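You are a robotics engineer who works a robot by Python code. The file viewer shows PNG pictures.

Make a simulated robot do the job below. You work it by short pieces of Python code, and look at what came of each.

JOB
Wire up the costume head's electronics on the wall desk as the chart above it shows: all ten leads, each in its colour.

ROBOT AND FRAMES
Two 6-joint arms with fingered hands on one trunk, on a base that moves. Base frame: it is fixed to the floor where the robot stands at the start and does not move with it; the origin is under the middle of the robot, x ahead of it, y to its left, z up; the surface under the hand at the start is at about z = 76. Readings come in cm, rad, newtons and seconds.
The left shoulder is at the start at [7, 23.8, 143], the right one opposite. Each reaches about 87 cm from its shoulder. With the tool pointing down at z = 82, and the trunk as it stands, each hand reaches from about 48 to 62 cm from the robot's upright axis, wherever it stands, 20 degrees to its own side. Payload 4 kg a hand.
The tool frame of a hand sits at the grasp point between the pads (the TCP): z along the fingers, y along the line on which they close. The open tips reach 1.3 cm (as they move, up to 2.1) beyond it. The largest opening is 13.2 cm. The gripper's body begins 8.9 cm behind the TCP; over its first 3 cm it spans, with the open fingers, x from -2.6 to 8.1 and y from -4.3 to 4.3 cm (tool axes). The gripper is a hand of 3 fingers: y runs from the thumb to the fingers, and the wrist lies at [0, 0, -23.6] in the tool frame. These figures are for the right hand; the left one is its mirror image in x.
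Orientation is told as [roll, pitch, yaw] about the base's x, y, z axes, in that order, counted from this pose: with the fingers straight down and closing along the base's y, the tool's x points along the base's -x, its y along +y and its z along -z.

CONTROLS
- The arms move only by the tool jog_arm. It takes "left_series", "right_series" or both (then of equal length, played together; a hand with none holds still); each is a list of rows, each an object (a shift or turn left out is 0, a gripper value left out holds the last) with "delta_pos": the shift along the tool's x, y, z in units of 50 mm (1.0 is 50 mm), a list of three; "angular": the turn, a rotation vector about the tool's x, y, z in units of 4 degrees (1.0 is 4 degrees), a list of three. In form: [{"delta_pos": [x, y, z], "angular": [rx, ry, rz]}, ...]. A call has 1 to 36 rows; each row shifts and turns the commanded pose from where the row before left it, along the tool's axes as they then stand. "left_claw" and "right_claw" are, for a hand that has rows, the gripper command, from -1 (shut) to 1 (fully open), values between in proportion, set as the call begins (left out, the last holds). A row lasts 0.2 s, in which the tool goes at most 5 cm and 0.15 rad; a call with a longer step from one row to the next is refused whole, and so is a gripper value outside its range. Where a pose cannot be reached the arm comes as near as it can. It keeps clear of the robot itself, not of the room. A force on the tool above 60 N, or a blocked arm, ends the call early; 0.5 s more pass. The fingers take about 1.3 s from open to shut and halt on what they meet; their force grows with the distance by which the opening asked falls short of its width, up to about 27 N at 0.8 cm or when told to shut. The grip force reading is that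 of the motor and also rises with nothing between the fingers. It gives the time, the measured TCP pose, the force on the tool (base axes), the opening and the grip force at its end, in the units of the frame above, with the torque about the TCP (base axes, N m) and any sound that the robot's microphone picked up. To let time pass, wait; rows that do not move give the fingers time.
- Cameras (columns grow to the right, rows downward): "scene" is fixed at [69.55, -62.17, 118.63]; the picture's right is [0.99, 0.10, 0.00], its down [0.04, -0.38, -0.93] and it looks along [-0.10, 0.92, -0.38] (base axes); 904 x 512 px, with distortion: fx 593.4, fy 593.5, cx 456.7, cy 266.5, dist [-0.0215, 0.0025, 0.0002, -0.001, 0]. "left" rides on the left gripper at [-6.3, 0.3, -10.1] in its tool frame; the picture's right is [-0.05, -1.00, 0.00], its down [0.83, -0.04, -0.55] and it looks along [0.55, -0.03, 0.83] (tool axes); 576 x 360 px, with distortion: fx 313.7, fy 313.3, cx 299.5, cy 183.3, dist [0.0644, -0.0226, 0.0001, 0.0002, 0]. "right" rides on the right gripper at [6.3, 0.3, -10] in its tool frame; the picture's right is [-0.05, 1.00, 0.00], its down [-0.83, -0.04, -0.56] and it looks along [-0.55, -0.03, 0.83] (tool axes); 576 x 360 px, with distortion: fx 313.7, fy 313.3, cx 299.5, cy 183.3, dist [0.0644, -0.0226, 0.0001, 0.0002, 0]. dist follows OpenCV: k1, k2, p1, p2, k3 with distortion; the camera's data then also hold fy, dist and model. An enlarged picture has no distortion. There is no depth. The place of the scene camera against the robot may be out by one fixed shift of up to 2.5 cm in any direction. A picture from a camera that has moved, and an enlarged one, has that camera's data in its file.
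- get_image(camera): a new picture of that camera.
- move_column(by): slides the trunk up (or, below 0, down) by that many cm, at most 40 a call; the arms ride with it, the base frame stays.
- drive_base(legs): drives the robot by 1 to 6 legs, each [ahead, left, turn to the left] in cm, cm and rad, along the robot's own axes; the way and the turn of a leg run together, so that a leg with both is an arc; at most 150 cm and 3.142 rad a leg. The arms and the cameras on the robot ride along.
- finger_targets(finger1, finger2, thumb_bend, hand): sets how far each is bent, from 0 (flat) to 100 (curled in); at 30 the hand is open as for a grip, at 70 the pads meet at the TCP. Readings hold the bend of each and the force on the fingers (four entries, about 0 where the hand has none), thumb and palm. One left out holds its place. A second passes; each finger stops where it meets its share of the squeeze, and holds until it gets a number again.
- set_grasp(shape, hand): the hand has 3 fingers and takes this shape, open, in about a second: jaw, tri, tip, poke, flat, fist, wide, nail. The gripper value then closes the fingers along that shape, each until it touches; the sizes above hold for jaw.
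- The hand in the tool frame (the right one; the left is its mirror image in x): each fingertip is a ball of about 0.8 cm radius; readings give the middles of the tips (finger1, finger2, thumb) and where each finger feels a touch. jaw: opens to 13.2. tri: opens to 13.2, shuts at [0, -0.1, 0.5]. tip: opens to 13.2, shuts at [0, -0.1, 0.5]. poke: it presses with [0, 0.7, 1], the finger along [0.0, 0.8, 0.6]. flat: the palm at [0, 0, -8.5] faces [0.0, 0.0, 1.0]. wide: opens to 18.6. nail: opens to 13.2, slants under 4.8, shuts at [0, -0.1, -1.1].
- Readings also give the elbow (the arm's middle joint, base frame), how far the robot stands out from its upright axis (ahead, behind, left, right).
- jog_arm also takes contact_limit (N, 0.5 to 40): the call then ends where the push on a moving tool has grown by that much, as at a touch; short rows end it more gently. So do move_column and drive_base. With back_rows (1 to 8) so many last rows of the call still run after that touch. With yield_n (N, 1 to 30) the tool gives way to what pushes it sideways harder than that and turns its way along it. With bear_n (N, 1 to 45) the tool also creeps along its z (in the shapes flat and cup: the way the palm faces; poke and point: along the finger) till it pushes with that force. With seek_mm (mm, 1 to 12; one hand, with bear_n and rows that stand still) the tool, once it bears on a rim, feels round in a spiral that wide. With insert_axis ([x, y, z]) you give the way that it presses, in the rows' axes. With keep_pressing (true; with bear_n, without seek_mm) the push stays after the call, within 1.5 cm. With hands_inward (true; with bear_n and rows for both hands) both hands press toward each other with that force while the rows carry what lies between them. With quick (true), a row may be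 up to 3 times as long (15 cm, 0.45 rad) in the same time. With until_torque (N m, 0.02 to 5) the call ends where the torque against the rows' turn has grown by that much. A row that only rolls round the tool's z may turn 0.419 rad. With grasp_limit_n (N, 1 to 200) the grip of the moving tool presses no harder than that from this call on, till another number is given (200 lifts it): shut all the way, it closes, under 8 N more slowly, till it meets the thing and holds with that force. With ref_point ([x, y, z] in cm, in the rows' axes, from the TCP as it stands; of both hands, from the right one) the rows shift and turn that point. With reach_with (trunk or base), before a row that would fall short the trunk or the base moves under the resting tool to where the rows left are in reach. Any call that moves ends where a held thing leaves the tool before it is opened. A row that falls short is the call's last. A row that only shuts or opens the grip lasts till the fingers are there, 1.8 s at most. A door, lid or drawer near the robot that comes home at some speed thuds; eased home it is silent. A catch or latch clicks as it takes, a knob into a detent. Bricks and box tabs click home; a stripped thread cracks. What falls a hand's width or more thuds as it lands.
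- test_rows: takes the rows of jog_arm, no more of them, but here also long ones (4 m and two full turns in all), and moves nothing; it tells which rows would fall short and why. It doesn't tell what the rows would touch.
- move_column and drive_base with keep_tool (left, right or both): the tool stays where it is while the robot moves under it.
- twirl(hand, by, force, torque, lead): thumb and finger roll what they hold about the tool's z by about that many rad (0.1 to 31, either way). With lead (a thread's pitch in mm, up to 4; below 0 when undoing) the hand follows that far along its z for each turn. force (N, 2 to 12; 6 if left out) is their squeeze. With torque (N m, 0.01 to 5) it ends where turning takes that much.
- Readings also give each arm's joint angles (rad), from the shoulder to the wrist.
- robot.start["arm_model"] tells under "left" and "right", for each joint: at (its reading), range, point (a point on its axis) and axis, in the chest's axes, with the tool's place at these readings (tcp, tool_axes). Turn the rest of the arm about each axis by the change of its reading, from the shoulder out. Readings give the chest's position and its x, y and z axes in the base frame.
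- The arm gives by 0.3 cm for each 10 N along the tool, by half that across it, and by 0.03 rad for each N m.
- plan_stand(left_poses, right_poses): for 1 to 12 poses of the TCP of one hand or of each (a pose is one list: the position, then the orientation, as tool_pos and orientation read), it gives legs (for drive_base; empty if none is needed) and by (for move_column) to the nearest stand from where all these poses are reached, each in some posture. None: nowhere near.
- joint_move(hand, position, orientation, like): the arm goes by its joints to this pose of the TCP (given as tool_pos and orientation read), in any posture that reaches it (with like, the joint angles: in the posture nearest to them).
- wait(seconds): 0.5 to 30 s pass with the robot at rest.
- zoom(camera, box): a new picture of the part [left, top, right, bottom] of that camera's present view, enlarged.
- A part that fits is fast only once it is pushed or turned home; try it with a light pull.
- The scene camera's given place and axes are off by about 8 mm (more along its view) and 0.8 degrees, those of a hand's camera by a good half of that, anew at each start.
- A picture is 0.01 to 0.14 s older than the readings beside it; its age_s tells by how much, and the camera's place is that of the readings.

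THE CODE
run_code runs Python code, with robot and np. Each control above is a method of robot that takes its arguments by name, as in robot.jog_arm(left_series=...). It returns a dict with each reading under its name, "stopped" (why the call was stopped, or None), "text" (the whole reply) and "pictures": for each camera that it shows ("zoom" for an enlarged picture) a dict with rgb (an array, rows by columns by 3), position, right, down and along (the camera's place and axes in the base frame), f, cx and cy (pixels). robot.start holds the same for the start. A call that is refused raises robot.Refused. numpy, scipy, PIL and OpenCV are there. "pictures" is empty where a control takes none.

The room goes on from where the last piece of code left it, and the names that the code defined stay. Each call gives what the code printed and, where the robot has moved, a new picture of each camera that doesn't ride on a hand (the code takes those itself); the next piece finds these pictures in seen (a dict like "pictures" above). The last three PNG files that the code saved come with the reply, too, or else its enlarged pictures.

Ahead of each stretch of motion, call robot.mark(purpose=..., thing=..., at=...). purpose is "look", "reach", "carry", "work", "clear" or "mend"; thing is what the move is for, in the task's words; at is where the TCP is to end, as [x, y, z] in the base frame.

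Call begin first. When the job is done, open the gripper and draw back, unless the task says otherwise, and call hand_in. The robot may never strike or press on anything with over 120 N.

Request:
begin()

```text
The code runs in /workdir/runs/start0.
time: 0.0
left_tool_pos: [35.64, 34.73, 108.63]
left_orientation: [-0.002, 0.003, -0.001]
left_force: [0.6, 0.7, 0.0]
left_torque: [-0.01, 0.01, 0.01]
left_grip_width: 13.2
left_gripper_force: 0.1
left_shape: jaw
left_bend: [30.0, 30.0, 30.0]
left_finger forces: [0.1, 0.0, 0.0, 0.1, 0.0, 0.0]
left_fingertips: [[-1.18, 7.45, 0.52], [1.18, 7.36, 0.47], [0.0, -7.53, 0.39]]
left_joint angles: [-0.065, 0.897, 0.0, 2.279, 0.986, -1.934, 2.147]
left_elbow: [8.7, 48.62, 122.83]
right_tool_pos: [61.86, -5.59, 101.08]
right_orientation: [0.0, 0.001, 0.0]
right_force: [-1.0, -1.0, -0.5]
right_torque: [0.01, 0.03, 0.02]
right_grip_width: 13.22
right_gripper_force: 0.0
right_shape: jaw
right_bend: [30.0, 30.0, 30.0]
right_finger forces: [0.0, 0.1, 0.0, 0.1, 0.0, 0.0]
right_fingertips: [[1.18, 7.35, 0.46], [-1.25, 7.42, 0.51], [0.02, -7.49, 0.39]]
right_joint angles: [0.799, -0.337, 0.0, 0.871, -0.234, -1.695, -1.354]
right_elbow: [31.0, -13.22, 123.75]
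trunk travel left (down, up): [-87.5, 6.5]
robot x, y, heading: [-0.16, -0.27, 0.001]
stands out: [66.3, 23.5, 57.0, 30.6]
chest position: [0.43, 0.16, 143.05]
chest axes: [[1.0, 0.0, -0.0025], [0.0, 1.0, -0.0013], [0.0025, 0.0013, 1.0]]
at 0 s; pictures: scene
```

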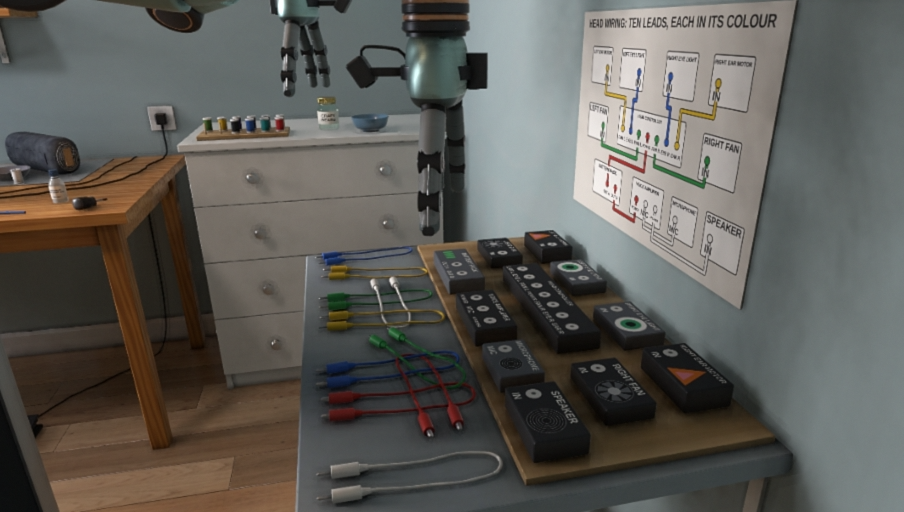

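```python
import numpy as np, cv2
from PIL import Image
def sv(p,name):
    Image.fromarray(np.asarray(p['rgb']).astype(np.uint8)).save(name)
print(robot.start.keys())
print(robot.start['arm_model'])
r=robot.zoom(camera='scene',box=[560,0,810,320]);p=r['pictures']['zoom'];sv(p,'a.png');print({k:v for k,v in p.items() if k!='rgb'},p['rgb'].shape)
r=robot.zoom(camera='scene',box=[410,220,760,490]);p=r['pictures']['zoom'];sv(p,'b.png')
r=robot.zoom(camera='scene',box=[290,235,530,512]);p=r['pictures']['zoom'];sv(p,'c.png')
```

```text
dict_keys(['stopped', 'text', 'time', 'left_tool_pos', 'left_orientation', 'left_force', 'left_torque', 'left_grip_width', 'left_gripper_force', 'left_shape', 'left_bend', 'left_finger forces', 'left_fingertips', 'left_joint angles', 'left_elbow', 'right_tool_pos', 'right_orientation', 'right_force', 'right_torque', 'right_grip_width', 'right_gripper_force', 'right_shape', 'right_bend', 'right_finger forces', 'right_fingertips', 'right_joint angles', 'right_elbow', 'trunk travel left (down, up)', 'robot x, y, heading', 'stands out', 'chest position', 'chest axes', 'pictures', 'arm_model'])
{'left': {'at': [-0.0644, 0.89623, 0.0, 2.27905, 0.98576, -1.93417, 2.14588], 'range': [[-1.15192, 2.96706], [-0.40143, 2.56563], [0.0, 0.0], [0.03491, 2.51327], [-2.86234, 2.86234], [-2.00713, 2.00713], [-3.00197, 3.00197]], 'point': [[6.65, 16.6, 0.08], [6.65, 23.58, 0.09], [6.27, 31.1, -5.89], [8.39, 48.64, -20.04], [18.15, 45.29, -17.97], [34.95, 34.38, -10.29], [34.98, 34.39, -15.79]], 'axis': [[0.0, -1.0, -0.0013], [0.9981, 0.0001, -0.0619], [0.0, 0.0, 0.0], [-0.0484, -0.6235, -0.7803], [-0.7832, 0.5085, -0.3578], [-0.5435, -0.8394, -0.0033], [-0.0039, -0.0015, 1.0]], 'slides': [False, False, False, False, False, False, False], 'tcp': [35.05, 34.41, -33.92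], 'tool_axes': [[-1.0, -0.0005, -0.0039], [-0.0005, 1.0, 0.0015], [0.0039, 0.0015, -1.0]]}, 'right': {'at': [0.79954, -0.33685, 0.0, 0.87074, -0.23405, -1.69419, -1.3542], 'range': [[-1.15192, 2.96706], [-0.40143, 2.56563], [0.0, 0.0], [0.03491, 2.51327], [-2.86234, 2.86234], [-2.00713, 2.00713], [-3.00197, 3.00197]], 'point': [[6.65, -16.97, 0.04], [6.65, -23.95, 0.03], [13.17, -20.76, -6.28], [30.47, -13.33, -18.84], [40.46, -10.42, -20.44], [61.24, -5.86, -17.72], [61.26, -5.85, -23.22]], 'axis': [[0.0, -1.0, -0.0013], [-0.6953, 0.0009, -0.7187], [0.0, 0.0, 0.0], [0.2375, -0.9435, -0.231], [0.9688, 0.2128, 0.1271], [0.2147, -0.9767, -0.0011], [0.0037, 0.0019, -1.0]], 'slides': [False, False, False, False, False, False, False], 'tcp': [61.33, -5.81, -41.35], 'tool_axes': [[-1.0, 0.0003, -0.0037], [0.0003, 1.0, 0.0019], [0.0037, 0.0019, -1.0]]}}
{'position': array([ 69.55, -62.17, 118.63]), 'right': array([0.9947, 0.1026, 0.    ]), 'down': array([ 0.0387, -0.3752, -0.9261]), 'along': array([-0.095 ,  0.9213, -0.3772]), 'f': 939.4, 'cx': 143.0, 'cy': 427.4, 'age_s': 0.045} (513, 904, 3)
at 0 s; pictures: a.png, b.png, c.png
```

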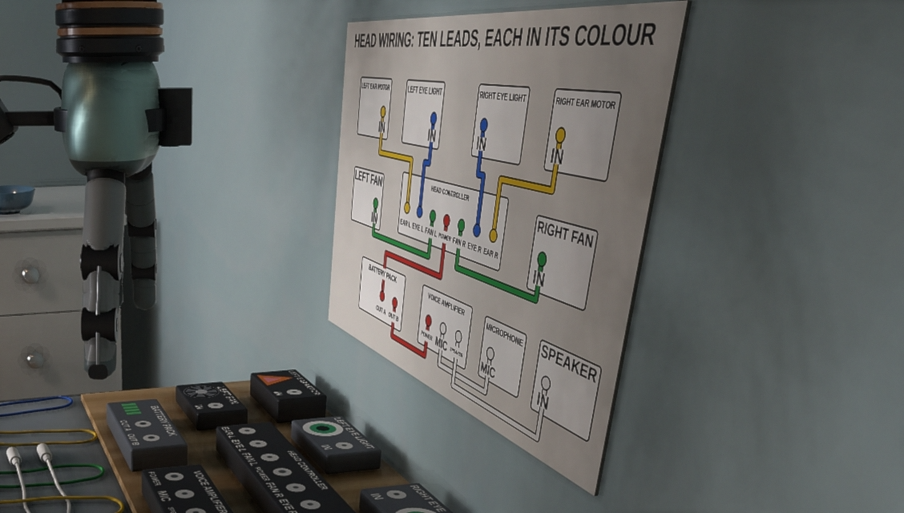

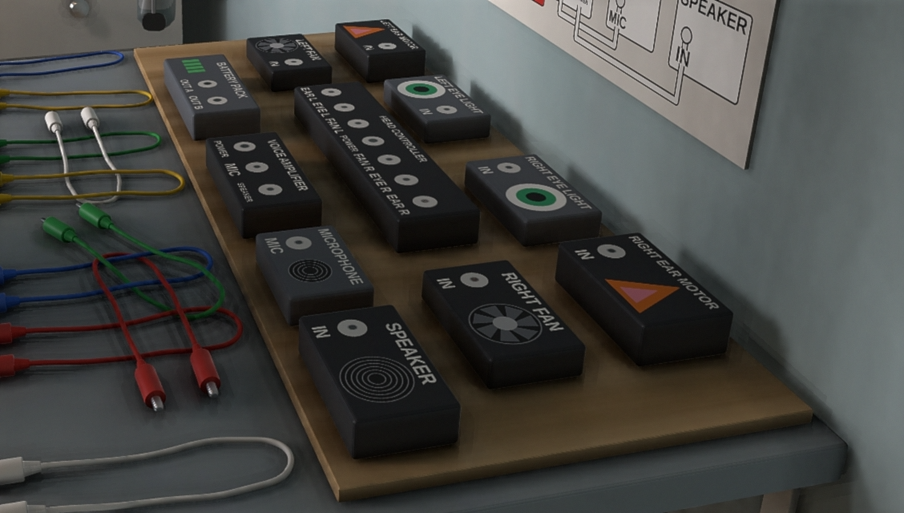

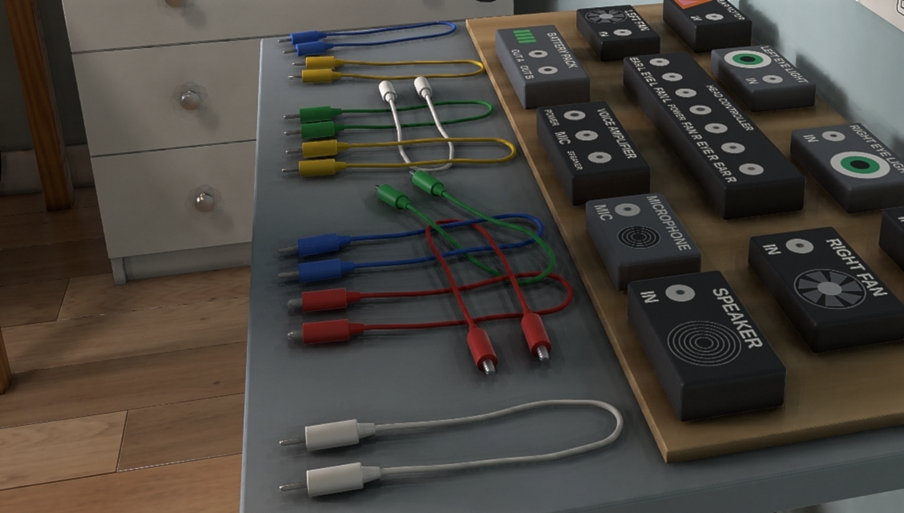

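```python
def zoom(cam,box,name):
    r=robot.zoom(camera=cam,box=box);p=r['pictures']['zoom'];sv(p,name);return p
def img(cam,name=None):
    r=robot.get_image(camera=cam);p=r['pictures'][cam]
    if name: sv(p,name)
    return p
pz=zoom('scene',[575,90,755,290],'a.png')
pr0=img('right','b.png');pl0=img('left','c.png')
print({k:v for k,v in pr0.items() if k!='rgb'})
print({k:v for k,v in pl0.items() if k!='rgb'})
ps0=img('scene');print({k:v for k,v in ps0.items() if k!='rgb'})
```

```text
{'position': array([ 55.42,  -5.22, 111.25]), 'right': array([ 5.190e-02,  9.986e-01, -5.000e-04]), 'down': array([ 0.8309, -0.0429,  0.5548]), 'along': array([ 0.554 , -0.0292, -0.832 ]), 'f': 313.7, 'cx': 299.5, 'cy': 183.3, 'fy': 313.3, 'dist': array([ 0.0644, -0.0226,  0.0001,  0.0002,  0.    ]), 'model': 'radial', 'age_s': 0.016}
{'position': array([ 41.88,  34.86, 118.67]), 'right': array([ 5.210e-02, -9.986e-01, -4.000e-04]), 'down': array([-0.8303, -0.0434,  0.5556]), 'along': array([-0.5549, -0.0286, -0.8314]), 'f': 313.7, 'cx': 299.5, 'cy': 183.3, 'fy': 313.3, 'dist': array([ 0.0644, -0.0226,  0.0001,  0.0002,  0.    ]), 'model': 'radial', 'age_s': 0.04}
{'position': array([ 69.55, -62.17, 118.63]), 'right': array([0.9947, 0.1026, 0.    ]), 'down': array([ 0.0387, -0.3752, -0.9261]), 'along': array([-0.095 ,  0.9213, -0.3772]), 'f': 593.4, 'cx': 456.7, 'cy': 266.5, 'fy': 593.5, 'dist': array([-0.0215,  0.0025,  0.0002, -0.001 ,  0.    ]), 'model': 'radial', 'age_s': 0.045}
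at 0 s; pictures: a.png, b.png, c.png
```

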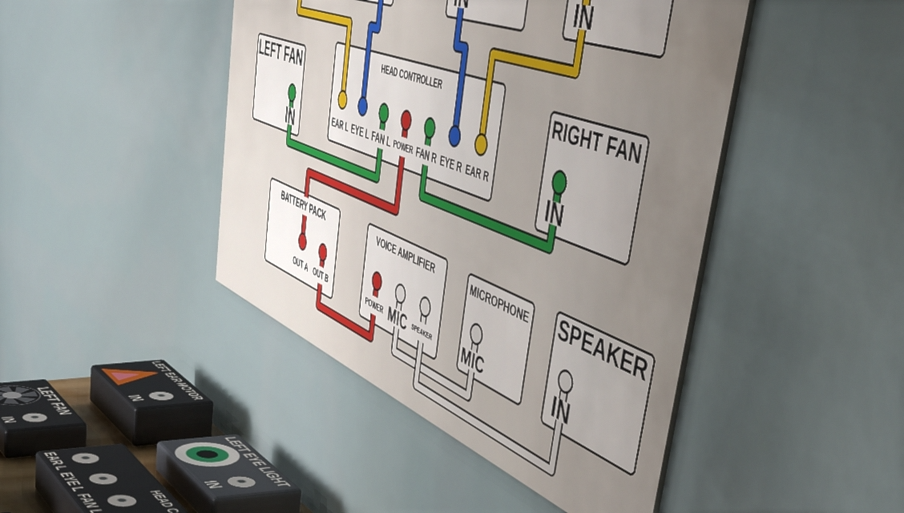

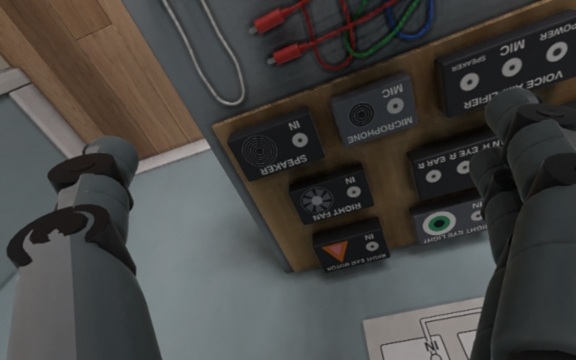

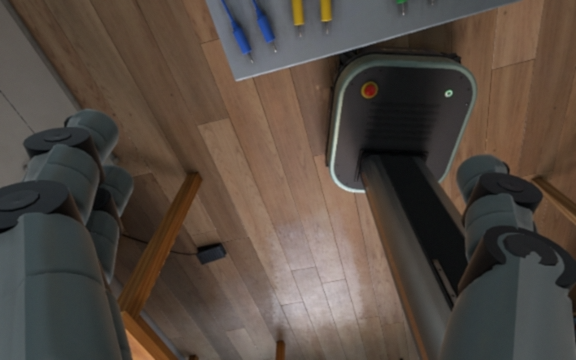

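```python
def camR(p): return np.array([p['right'],p['down'],p['along']],float)
def K_of(p): return np.array([[p['f'],0,p['cx']],[0,p.get('fy',p['f']),p['cy']],[0,0,1.]])
def D_of(p): return np.array(p.get('dist',np.zeros(5)),float)
def proj(p,X):
    X=np.atleast_2d(np.array(X,float)); Xc=(X-np.array(p['position']))@camR(p).T
    uv,_=cv2.projectPoints(Xc.reshape(-1,1,3),np.zeros(3),np.zeros(3),K_of(p),D_of(p))
    return uv.reshape(-1,2)
def ray(p,uv):
    uv=np.atleast_2d(np.array(uv,float))
    n=cv2.undistortPoints(uv.reshape(-1,1,2),K_of(p),D_of(p)).reshape(-1,2)
    d=np.c_[n,np.ones(len(n))]@camR(p)
    return d/np.linalg.norm(d,axis=1)[:,None]
def onz(p,uv,z):
    d=ray(p,uv);o=np.array(p['position']);t=(z-o[2])/d[:,2]
    return o+d*t[:,None]
def topview(p,z,xr,yr,s=20,grid=5):
    # image: up = +x, left = +y
    H=int((xr[1]-xr[0])*s);W=int((yr[1]-yr[0])*s)
    xs=xr[1]-np.arange(H)/s; ys=yr[1]-np.arange(W)/s
    Y,X=np.meshgrid(ys,xs)
    P=np.c_[X.ravel(),Y.ravel(),np.full(X.size,z)]
    Xc=(P-np.array(p['position']))@camR(p).T
    x=Xc[:,0]/Xc[:,2];y=Xc[:,1]/Xc[:,2];k=D_of(p);r2=x*x+y*y
    rad=1+k[0]*r2+k[1]*r2*r2+k[4]*r2**3
    xd=x*rad+2*k[2]*x*y+k[3]*(r2+2*x*x);yd=y*rad+k[2]*(r2+2*y*y)+2*k[3]*x*y
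    K=K_of(p);u=K[0,0]*xd+K[0,2];v=K[1,1]*yd+K[1,2]
    bad=(Xc[:,2]<=0)|(r2>2.5);u[bad]=-10
    im=cv2.remap(np.asarray(p['rgb']).astype(np.uint8),u.reshape(H,W).astype(np.float32),v.reshape(H,W).astype(np.float32),cv2.INTER_CUBIC)
    if grid:
        for gx in np.arange(np.ceil(xr[0]/grid)*grid,xr[1],grid):
            r=int((xr[1]-gx)*s);cv2.line(im,(0,r),(12,r),(255,255,0),1);cv2.putText(im,'%g'%gx,(14,r+4),0,0.4,(255,255,0),1)
            for gy in np.arange(np.ceil(yr[0]/grid)*grid,yr[1],grid):
                c=int((yr[1]-gy)*s);cv2.drawMarker(im,(c,r),(255,255,0),cv2.MARKER_CROSS,5,1)
        for gy in np.arange(np.ceil(yr[0]/grid)*grid,yr[1],grid):
            c=int((yr[1]-gy)*s);cv2.putText(im,'%g'%gy,(c-8,12),0,0.4,(255,255,0),1)
    return im
def svi(im,name): Image.fromarray(im).save(name)
pz1=zoom('scene',[290,220,800,512],'z.png')
svi(topview(pz1,76.5,(40,100),(-35,45),s=16),'a.png')
svi(topview(pr0,76.5,(40,100),(-35,45),s=16),'b.png')
svi(topview(pl0,76.5,(40,100),(-35,45),s=16),'c.png')
```

```text
at 0 s; pictures: a.png, b.png, c.png
```

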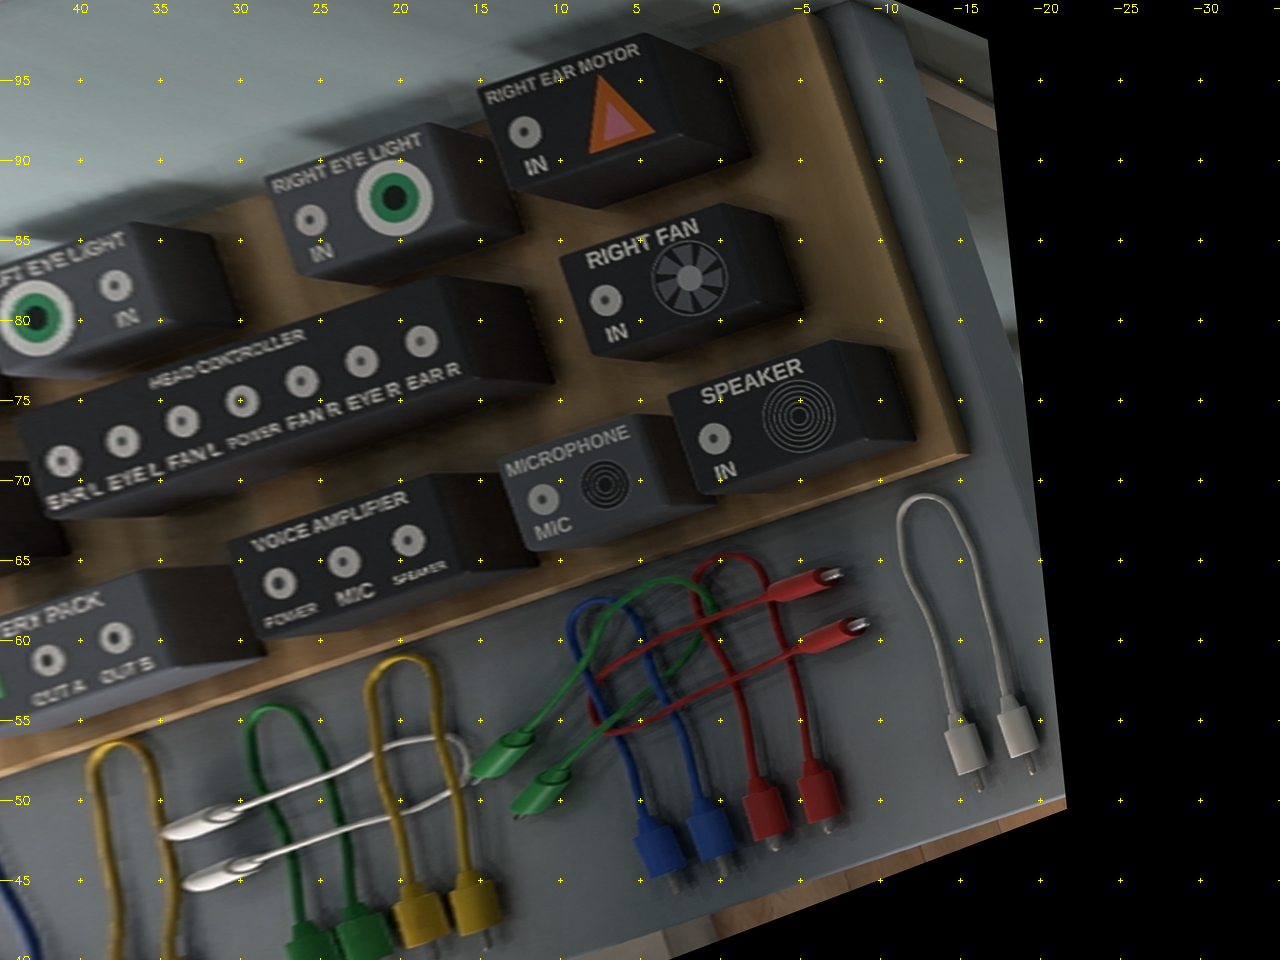

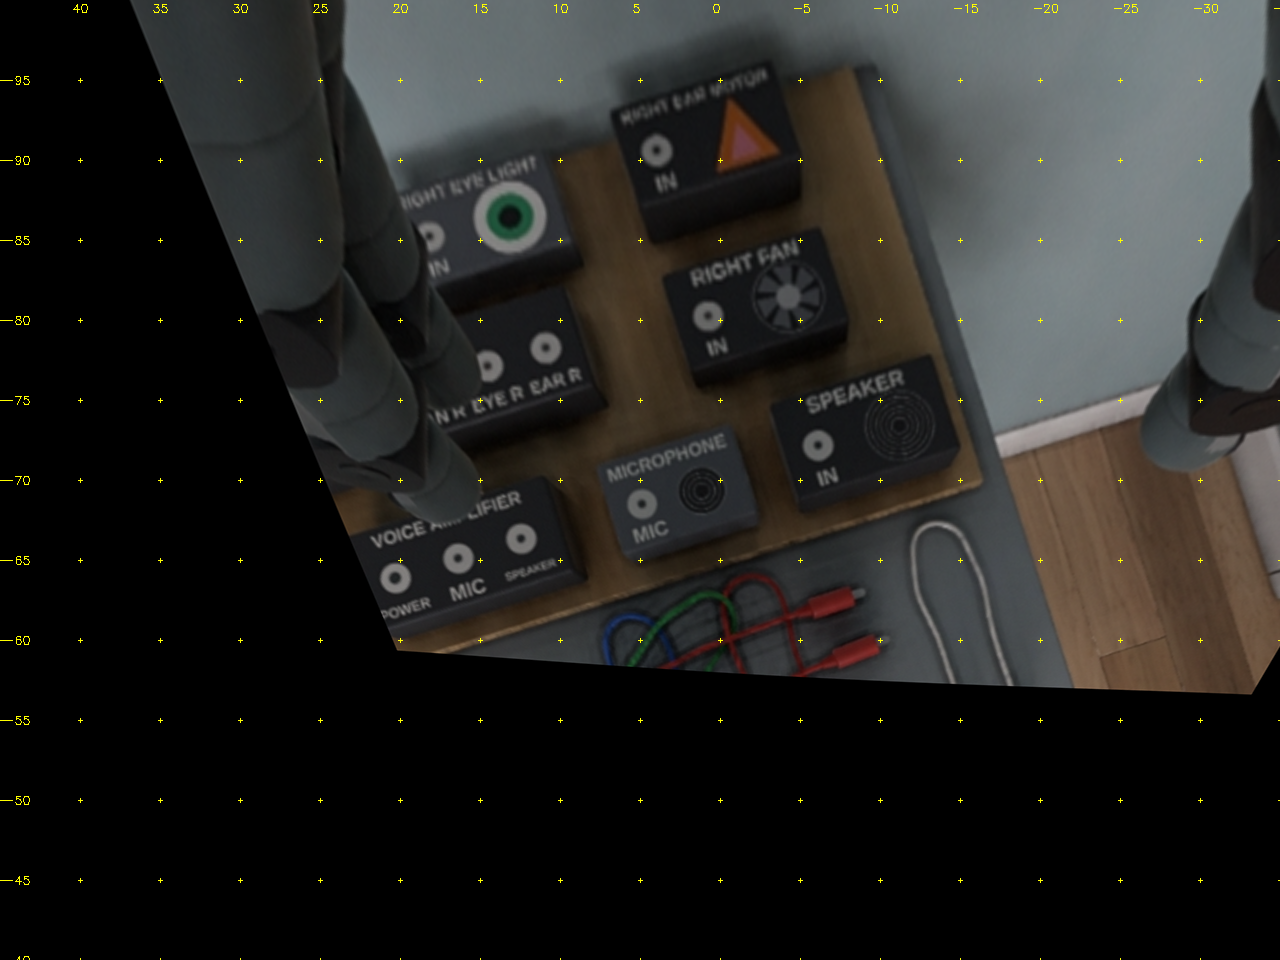

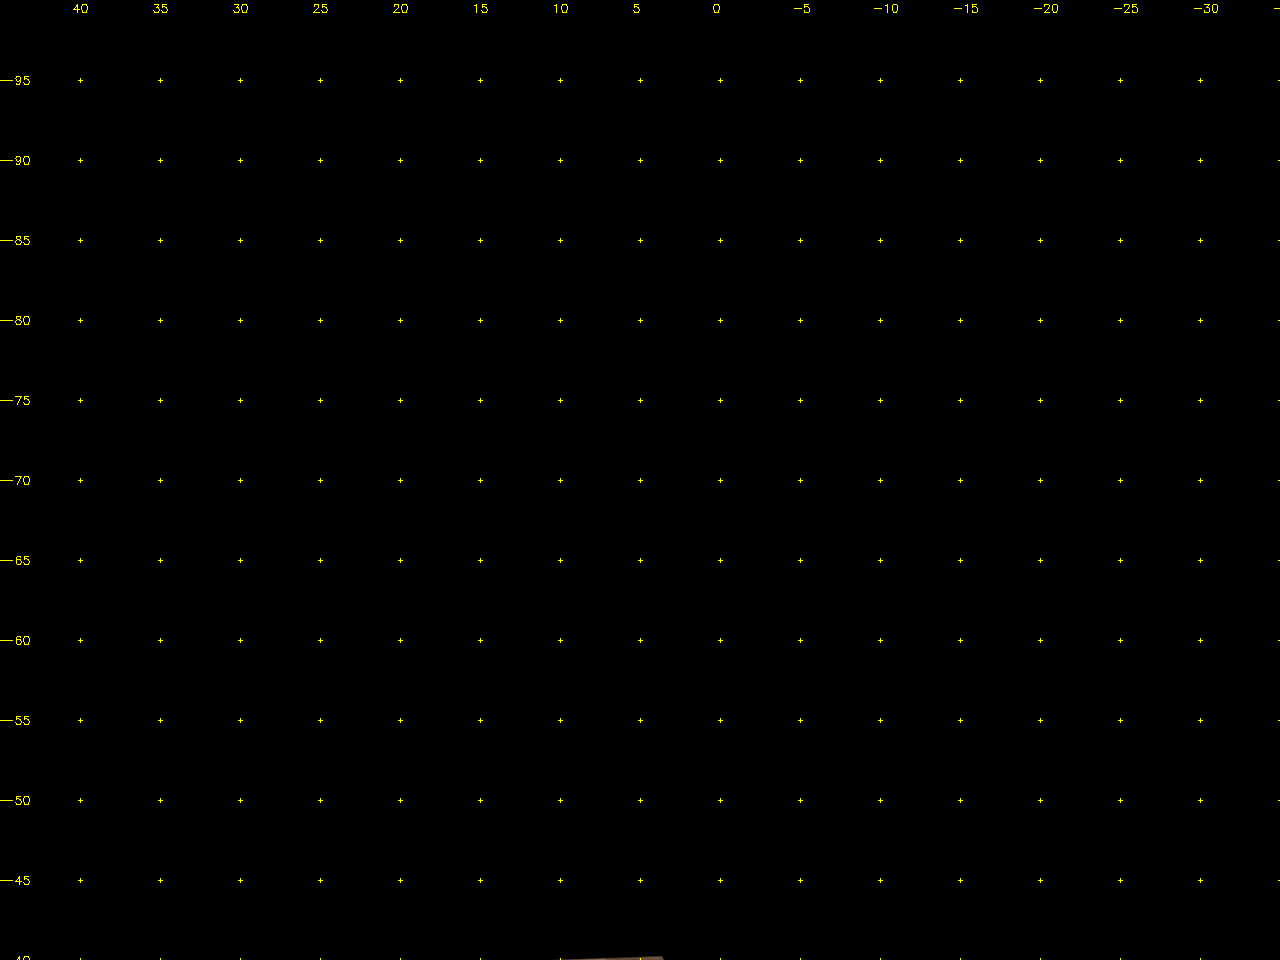

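```python
pA=zoom('scene',[305,320,485,445],'a.png')
pB=zoom('scene',[305,240,465,335],'b.png')
pC=zoom('scene',[305,440,455,512],'c.png')
```

```text
at 0 s; pictures: a.png, b.png, c.png
```

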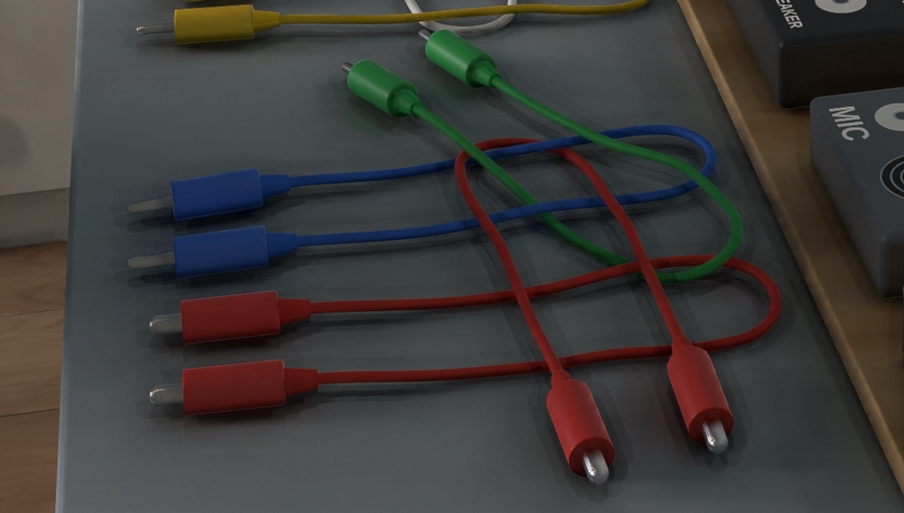

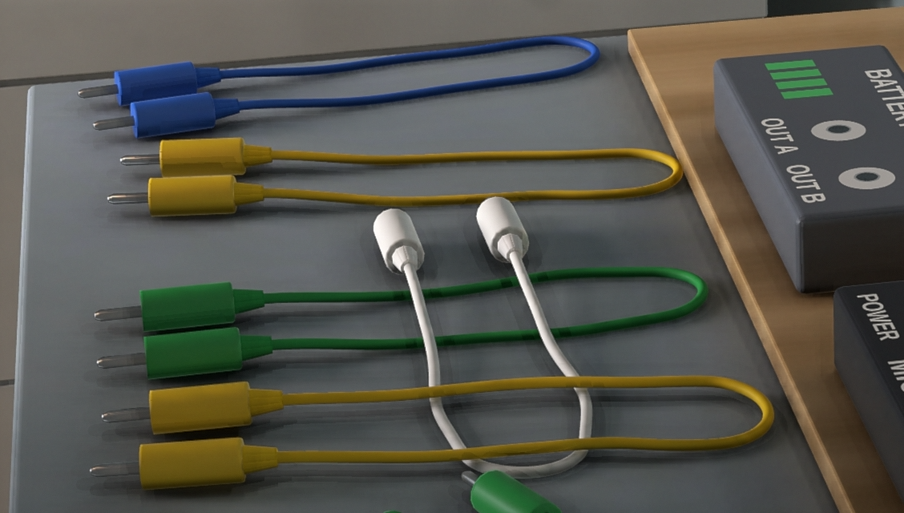

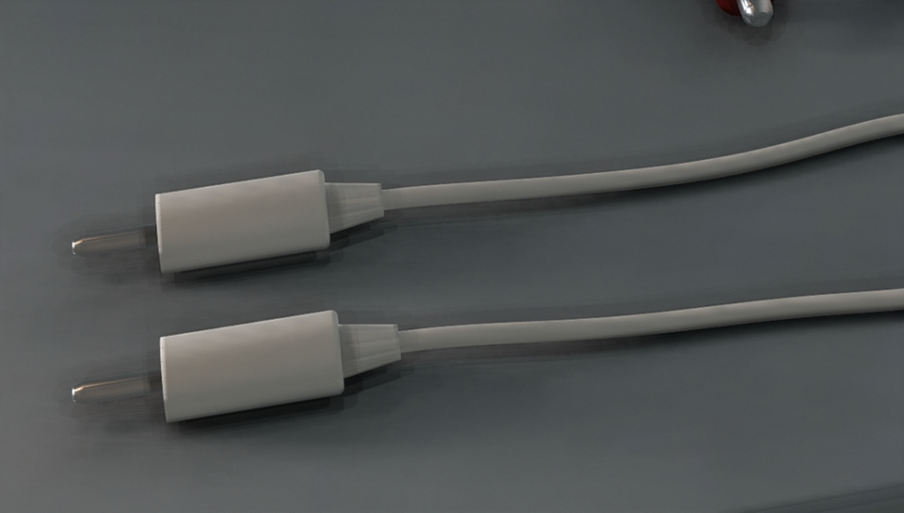

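```python
pD=zoom('scene',[425,222,625,335],'a.png')
pE=zoom('left',[190,0,450,100],'b.png')
pF=zoom('right',[230,0,430,130],'c.png')
```

```text
at 0 s; pictures: a.png, b.png, c.png
```

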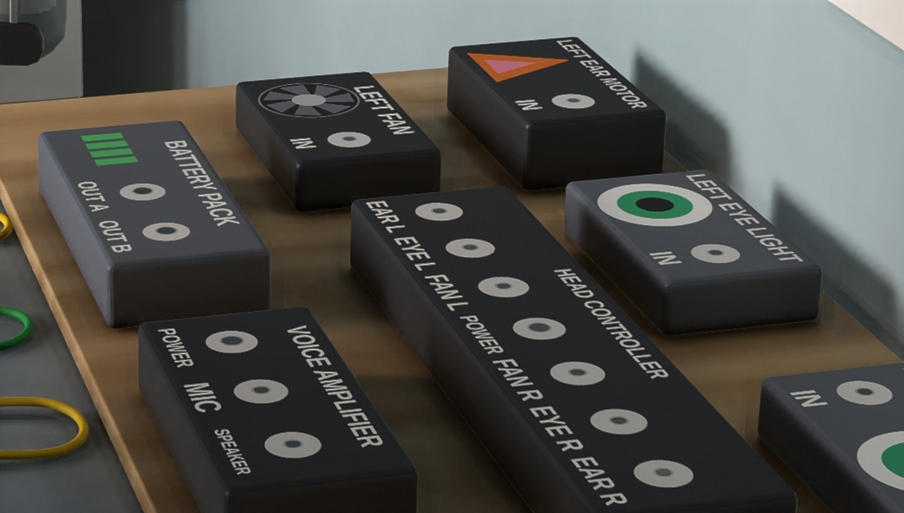

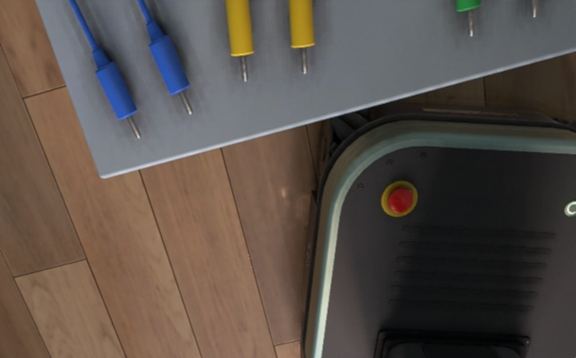

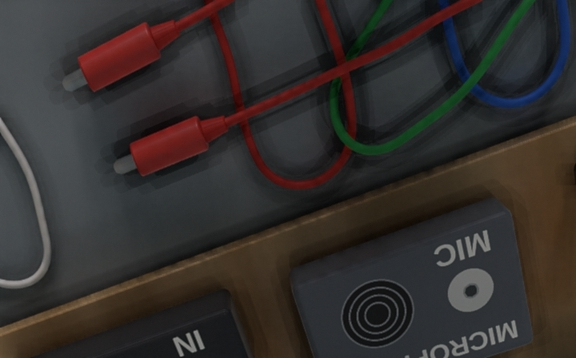

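```python
pG=zoom('scene',[380,335,480,400],'a.png')
pH=zoom('right',[285,0,445,80],'b.png')
def crop(p,box,k,name):
    im=np.asarray(p['rgb']).astype(np.uint8)[box[1]:box[3],box[0]:box[2]]
    im=cv2.resize(im,None,fx=k,fy=k,interpolation=cv2.INTER_CUBIC)
    im=(255*(im/255.)**0.7).astype(np.uint8)
    svi(im,name)
crop(pA,[420,100,800,400],3,'c.png')
```

```text
at 0 s; pictures: a.png, b.png, c.png
```

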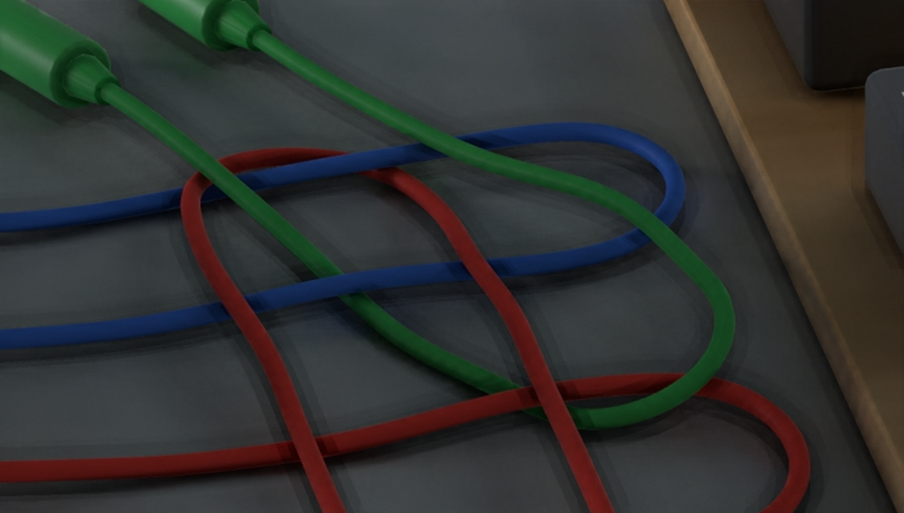

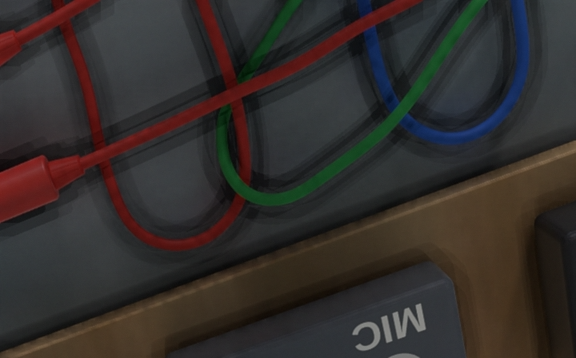

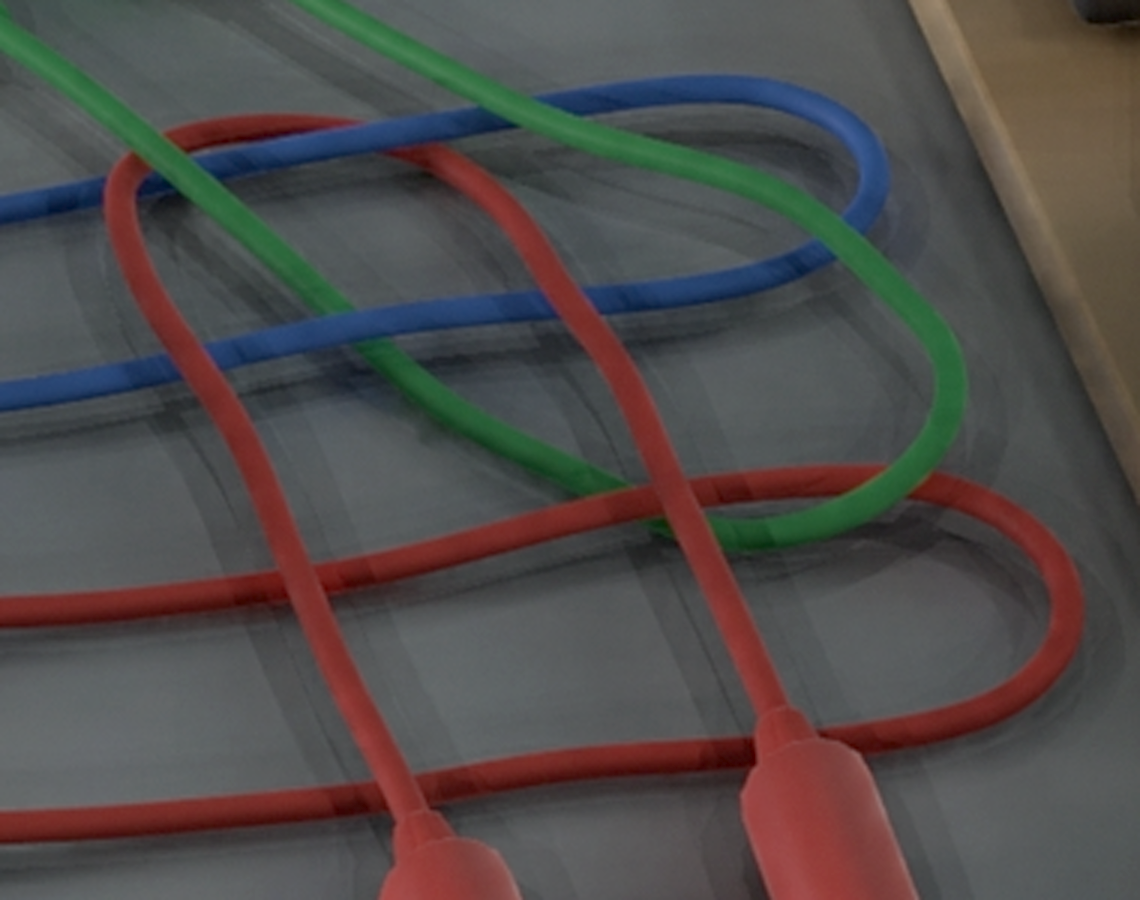

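```python
from scipy.spatial.transform import Rotation as Rot
from scipy.optimize import least_squares
def tri(obs):
    A=np.zeros((3,3));b=np.zeros(3)
    for p,uv in obs:
        d=ray(p,uv)[0];M=np.eye(3)-np.outer(d,d);A+=M;b+=M@np.array(p['position'])
    X=np.linalg.solve(A,b)
    return X,[float(np.linalg.norm(np.cross(X-np.array(p['position']),ray(p,uv)[0]))) for p,uv in obs]
def ringfit(p,uv,rad,show=False):
    g=np.asarray(p['rgb']).astype(float).min(2)
    u,v=int(round(uv[0])),int(round(uv[1]));r=int(rad)
    x0,y0=max(u-r,0),max(v-r,0)
    sub=g[y0:v+r+1,x0:u+r+1]
    sub=cv2.resize(sub,None,fx=4,fy=4,interpolation=cv2.INTER_CUBIC)
    th=(np.percentile(sub,95)+np.percentile(sub,20))/2
    cs,_=cv2.findContours((sub>th).astype(np.uint8),cv2.RETR_EXTERNAL,cv2.CHAIN_APPROX_NONE)
    c0=((uv[0]-x0)*4,(uv[1]-y0)*4)
    cs=[c for c in cs if len(c)>20 and cv2.pointPolygonTest(c,(float(c0[0]),float(c0[1])),True)>-4]
    c=max(cs,key=cv2.contourArea);e=cv2.fitEllipse(c)
    return np.array([(e[0][0]+.5)/4-.5+x0,(e[0][1]+.5)/4-.5+y0]),np.array(e[1])/4
pb=zoom('scene',[410,220,760,490],'z.png')
sp={'spk':(352,327),'mic':(299,243),'aSPK':(269,189),'aMIC':(256,167),'aPOW':(245,147),'batB':(217,100),'batA':(207,84),
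'EARL':(329,93),'EYEL':(343,108),'FANL':(357,124),'POWER':(372,141),'FANR':(389,160),'EYER':(406,180),'EARR':(425,202),
'rfan':(474,280),'rear':(611,251),'reye':(508,167),'leye':(446,109),'lear':(387,46),'lfan':(291,62)}
SC={k:ringfit(pb,v,20)[0] for k,v in sp.items()}
rp={'spk':(300,140),'mic':(396,105),'aSPK':(469,82),'aMIC':(512,67),'aPOW':(557,52),'EARR':(433,176),'rfan':(354,192),'rear':(372,246)}
RC={k:ringfit(pr0,v,14)[0] for k,v in rp.items()}
for k in RC:
    X,e=tri([(pb,SC[k]),(pr0,RC[k])]);print(k,X.round(2),np.round(e,2))
S={k:onz(pb,v,80.0)[0] for k,v in SC.items()}
d=S['EARL']-S['EARR'];print(d,np.degrees(np.arctan2(-d[0],d[1])),np.linalg.norm(d)/6)
d=S['batA']-S['spk'];print(d,np.degrees(np.arctan2(-d[0],d[1])))
a=onz(pr0,RC['aPOW'],80)[0]-onz(pr0,RC['spk'],80)[0];print(a,np.degrees(np.arctan2(-a[0],a[1])))
for k in S: print(k,S[k].round(1), onz(pr0,RC[k],80)[0].round(1) if k in RC else '')
```

```text
spk [71.48 -5.8  80.08] [0.96 0.96]
mic [68.1   4.2  79.97] [0.87 0.87]
aSPK [65.88 10.74 80.57] [0.81 0.81]
aMIC [64.71 14.15 80.68] [0.78 0.78]
aPOW [63.56 17.54 80.8 ] [0.75 0.75]
EARR [76.89  9.62 80.44] [1.05 1.05]
rfan [79.32  0.59 79.66] [1.12 1.12]
rear [88.39  3.45 80.39] [1.25 1.25]
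[-6.86559092 20.52989356  0.        ] 18.490925431782742 3.607911323055982
[-12.70663514  38.17459932   0.        ] 18.410318471483166
[-7.45698877 23.74674334  0.        ] 17.433411659073133
spk [72.4 -4.9 80. ] [70.5 -6.  80. ]
mic [68.9  5.  80. ] [67.2  3.9 80. ]
aSPK [66.5 12.7 80. ] [65.2 10.7 80. ]
aMIC [65.3 16.4 80. ] [64.1 14.2 80. ]
aPOW [64.1 20.1 80. ] [63.  17.7 80. ]
batB [60.9 29.5 80. ] 
batA [59.7 33.3 80. ] 
EARL [71.1 32.5 80. ] 
EYEL [72.2 29.  80. ] 
FANL [73.3 25.6 80. ] 
POWER [74.5 22.2 80. ] 
FANR [75.6 18.8 80. ] 
EYER [76.8 15.4 80. ] 
EARR [77.9 11.9 80. ] [76.   9.3 80. ]
rfan [80.3  1.4 80. ] [77.7  0.2 80. ]
rear [89.9  6.  80. ] [87.  3. 80.]
reye [84.9 18.3 80. ] 
leye [81.1 29.5 80. ] 
lear [76.7 45.4 80. ] 
lfan [67.4 39.9 80. ]
at 0 s; pictures: z.png
```

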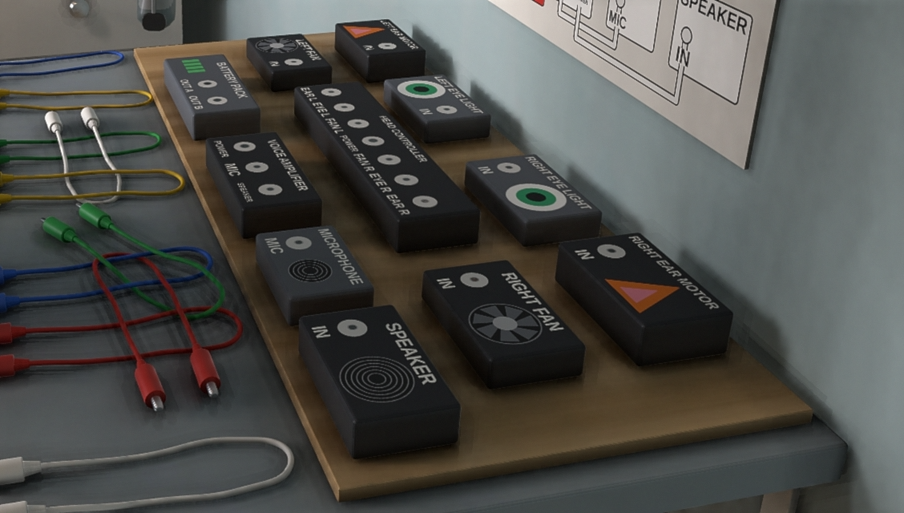

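```python
AM=robot.start['arm_model']
JI=[0,1,3,4,5,6]
def rv(a): return Rot.from_rotvec(a).as_matrix()
def rod(ax,t):
    K=np.array([[0,-ax[2],ax[1]],[ax[2],0,-ax[0]],[-ax[1],ax[0],0]]);return np.eye(3)+np.sin(t)*K+(1-np.cos(t))*K@K
_M={}
for h in AM:
    m=AM[h];ax=np.array(m['axis'],float);ax[JI]/=np.linalg.norm(ax[JI],axis=1)[:,None]
    U,_,Vt=np.linalg.svd(np.array(m['tool_axes']).T)
    _M[h]=dict(at=np.array(m['at']),ax=ax,pt=np.array(m['point']),tcp=np.array(m['tcp']),R=U@Vt,rng=np.array(m['range'])[JI])
def fk(h,q6,jac=False):
    m=_M[h];R=np.eye(3);t=np.zeros(3);axs=[];pts=[]
    for k,j in enumerate(JI):
        axs.append(R@m['ax'][j]);pts.append(R@m['pt'][j]+t)
        Rj=rod(m['ax'][j],q6[k]-m['at'][j]);tj=m['pt'][j]-Rj@m['pt'][j]
        t=R@tj+t;R=R@Rj
    P=R@m['tcp']+t;RR=R@m['R']
    if jac:
        J=np.array([np.r_[np.cross(a,P-p),a*20] for a,p in zip(axs,pts)]).T
        return P,RR,J,pts
    return P,RR
def ik(h,P,R,q0,it=40):
    q=np.array(q0,float);m=_M[h]
    for i in range(it):
        p,r,J,_=fk(h,q,True)
        e=np.r_[P-p,Rot.from_matrix(R@r.T).as_rotvec()*20]
        if np.linalg.norm(e)<0.01:break
        dq=J.T@np.linalg.solve(J@J.T+0.5*np.eye(6),e)
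        dq*=min(1,0.4/np.abs(dq).max())
        q=np.clip(q+dq,m['rng'][:,0],m['rng'][:,1])
    return q,np.linalg.norm(e)
def margin(h,q):
    r=_M[h]['rng'];return np.minimum(q-r[:,0],r[:,1]-q)
R0=np.diag([-1.,1,-1])
def o2R(o): return Rot.from_euler('xyz',o).as_matrix()@R0
def R2o(R): return Rot.from_matrix(R@R0.T).as_euler('xyz')
TH=np.radians(18.0)
def Rz(a): return rod([0,0,1.],a)
def D2B(p): return Rz(TH)@np.array(p,float)
def B2D(p): return np.array(p,float)@Rz(TH)
SG={'right':1,'left':-1}
def toolR(h,zdir,camdir):
    z=np.array(zdir,float);z/=np.linalg.norm(z);x=np.array(camdir,float);x-=z*(x@z);x/=np.linalg.norm(x);x*=SG[h]
    return np.c_[x,np.cross(z,x),z]
UP=np.array([0,0,1.])
def hd(deg): a=TH+np.radians(deg);return np.array([np.cos(a),np.sin(a),0])
def pickR(h,pindeg,al=45):
    p=hd(pindeg);a=np.radians(al);return toolR(h,p*np.cos(a)-UP*np.sin(a),p)
def insR(h,headdeg,al=45):
    p=hd(headdeg);a=np.radians(al);return toolR(h,p*np.sin(a)-UP*np.cos(a),-UP)
def tochest(P,R,stand):
    u,v,z=stand;c=D2B([u+0.55,v,z]);Rc=Rz(TH)
    return Rc.T@(P-c),Rc.T@R
for h in AM:
    q=np.array(robot.start[h+'_joint angles'])[JI];print(fk(h,q)[0]+robot.start['chest position'],robot.start[h+'_tool_pos'])
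SD={k:B2D(v)-[2.1,1.0,0] for k,v in S.items()}
print({k:v[:2].round(1).tolist() for k,v in SD.items()})
def allik(h,P,R,n=12):
    rs=np.random.RandomState(0);out=[];r=_M[h]['rng']
    for i in range(n):
        q0=np.array([0.4,0.2,1.0,rs.uniform(-2.5,2.5),rs.choice([-1.3,1.3]),rs.uniform(-2.5,2.5)])
        q,e=ik(h,P,R,q0)
        if e<0.05 and not any(np.abs(q-o).max()<0.05 for o in out): out.append(q)
    return out
for stand in [(20,-3,143),(22,-3,138)]:
  print(stand)
  for h,lst in [('right',[('W1',(44,-34,77),pickR('right',180)),('Y2',(44,2,77),pickR('right',180)),('R2',(55,-26,77),pickR('right',-90)),('G2',(50,-5,77),pickR('right',120)),
     ('rear0',(85,-23,82),insR('right',0)),('POW0',(75.6,-3,82),insR('right',0)),('POW60',(75.6,-3,82),insR('right',60)),('POW90',(75.6,-3,82),insR('right',90)),('batA60',(65,12,82),insR('right',60)),('spk0',(65,-28,82),insR('right',0)),('hi',(55,-15,108),insR('right',0))]),
     ('left',[('B1',(44,29,77),pickR('left',180)),('Y2',(44,2,77),pickR('left',180)),('W2',(53,15,77),pickR('left',90)),('lear0',(85,18.5,82),insR('left',0)),('EARL',(75.6,8,82),insR('left',0)),('EARR',(75.6,-13.7,82),insR('left',-45)),('rear',(85,-23,82),insR('left',-45))])]:
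    for n,P,R in lst:
        print(h,n,[q.round(2).tolist() for q in allik(h,*tochest(D2B(P),R,stand))])
```

```text
[ 35.46072089  34.58924358 109.1204211 ] [35.64, 34.73, 108.63]
[ 61.7227166   -5.64318065 101.68034623] [61.86, -5.59, 101.08]
{'spk': [65.2, -28.0], 'mic': [64.9, -17.6], 'aSPK': [65.1, -9.5], 'aMIC': [65.1, -5.6], 'aPOW': [65.0, -1.7], 'batB': [65.0, 8.2], 'batA': [64.9, 12.3], 'EARL': [75.5, 7.9], 'EYEL': [75.5, 4.3], 'FANL': [75.6, 0.7], 'POWER': [75.6, -2.9], 'FANR': [75.6, -6.5], 'EYER': [75.7, -10.1], 'EARR': [75.7, -13.7], 'rfan': [74.7, -24.5], 'rear': [85.3, -23.1], 'reye': [84.3, -9.8], 'leye': [84.2, 2.0], 'lear': [84.9, 18.5], 'lfan': [74.3, 16.1]}
(20, -3, 143)
right W1 [[0.15, 0.13, 0.88, 0.08, -1.83, -1.66]]
right Y2 []
right R2 [[0.02, -0.34, 0.95, 1.95, 1.33, 0.56], [0.02, -0.34, 0.95, -1.19, -1.33, -2.58]]
right G2 [[0.07, -0.14, 0.99, -2.61, 1.49, 2.49], [0.07, -0.14, 0.99, 0.53, -1.49, -0.65]]
right rear0 [[0.33, -0.07, 0.83, -0.17, -0.39, -1.44]]
right POW0 []
right POW60 [[0.31, -0.17, 0.84, -2.46, 0.83, 0.15], [0.31, -0.17, 0.84, 0.69, -0.83, -2.99]]
right POW90 []
right batA60 []
right spk0 [[-0.34, 0.03, 1.58, 0.03, -0.45, -1.57]]
right hi []
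left B1 [[0.16, 0.15, 0.86, 0.09, -1.82, -1.67]]
left Y2 [[0.28, -0.32, 0.6, -0.15, -1.69, -1.31]]
left W2 []
left lear0 [[0.33, -0.04, 0.84, -0.09, -0.39, -1.5]]
left EARL [[0.01, -0.28, 1.19, 2.67, 0.44, 1.81], [0.01, -0.28, 1.19, -0.47, -0.44, -1.34]]
left EARR [[0.31, -0.4, 0.71, -2.82, 0.46, 0.55], [0.31, -0.4, 0.71, 0.32, -0.46, -2.59]]
left rear []
(22, -3, 138)
right W1 []
right Y2 []
right R2 []
right G2 [[-0.09, -0.18, 1.34, -2.65, 1.66, 2.58], [-0.09, -0.18, 1.34, 0.49, -1.66, -0.56]]
right rear0 [[0.17, -0.09, 1.22, -0.12, -0.61, -1.52]]
right POW0 []
right POW60 [[0.15, -0.21, 1.22, 0.55, -1.02, -2.84], [0.15, -0.21, 1.22, -2.6, 1.02, 0.31]]
right POW90 [[0.48, -0.13, 0.76, -2.44, 1.28, -0.16], [0.48, -0.13, 0.76, 0.71, -1.28, 2.98]]
right batA60 []
right spk0 [[-0.45, 0.04, 1.82, 0.02, -0.59, -1.55]]
right hi []
left B1 []
left Y2 [[0.04, -0.39, 1.09, -0.28, -1.94, -1.38]]
left W2 []
left lear0 [[0.17, -0.05, 1.22, -0.07, -0.61, -1.54]]
left EARL [[-0.12, -0.34, 1.49, 2.76, 0.59, 1.62], [-0.12, -0.34, 1.48, -0.38, -0.59, -1.52]]
left EARR []
left rear []
at 0 s; pictures: none, as the robot has not moved
```

```python
for n,uv,z in [('dresser bl',(228,386),0),('table leg',(162,447),0),('cable floor',(35,430),0),('desk fl',(306,256),76),('desk front near',(297,500),76),('desk back right',(793,455),76),('board br',(775,438),76.6),('board fr',(526,480),76.6),('board fl',(418,246),76.6)]:
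    X=onz(ps0,uv,z)[0];print(n,X.round(1),(B2D(X)-[2.1,1,0]).round(1))
def topD(p,z,ur,vr,s=16,grid=5,gam=0.8):
    q=dict(p)
    for k in ('position','right','down','along'): q[k]=B2D(p[k])
    im=topview(q,z,ur,vr,s,grid)
    return (255*(im/255.)**gam).astype(np.uint8)
svi(topD(pz1,76.7,(38,95),(-42,40),s=15),'a.png')
svi(topD(pl0,76.7,(30,55),(0,40),s=25),'b.png')
zoom('scene',[330,0,520,245],'c.png');
```

```text
dresser bl [-29.6 107.3   0. ] [  2.9 110.2   0. ]
table leg [-34.6  73.5   0. ] [-12.3  79.6   0. ]
cable floor [-79.5  76.7   0. ] [-54.   96.5   0. ]
desk fl [28.4 44.4 76. ] [38.6 32.5 76. ]
desk front near [ 49.6 -19.4  76. ] [ 39.  -34.8  76. ]
desk back right [100.4  -7.8  76. ] [ 90.9 -39.4  76. ]
board br [99.1 -5.8 76.6] [ 90.3 -37.2  76.6]
board fr [ 71.7 -15.   76.6] [ 61.4 -37.4  76.6]
board fl [49.9 50.8 76.6] [61.1 31.9 76.6]
at 0 s; pictures: a.png, b.png, c.png
```

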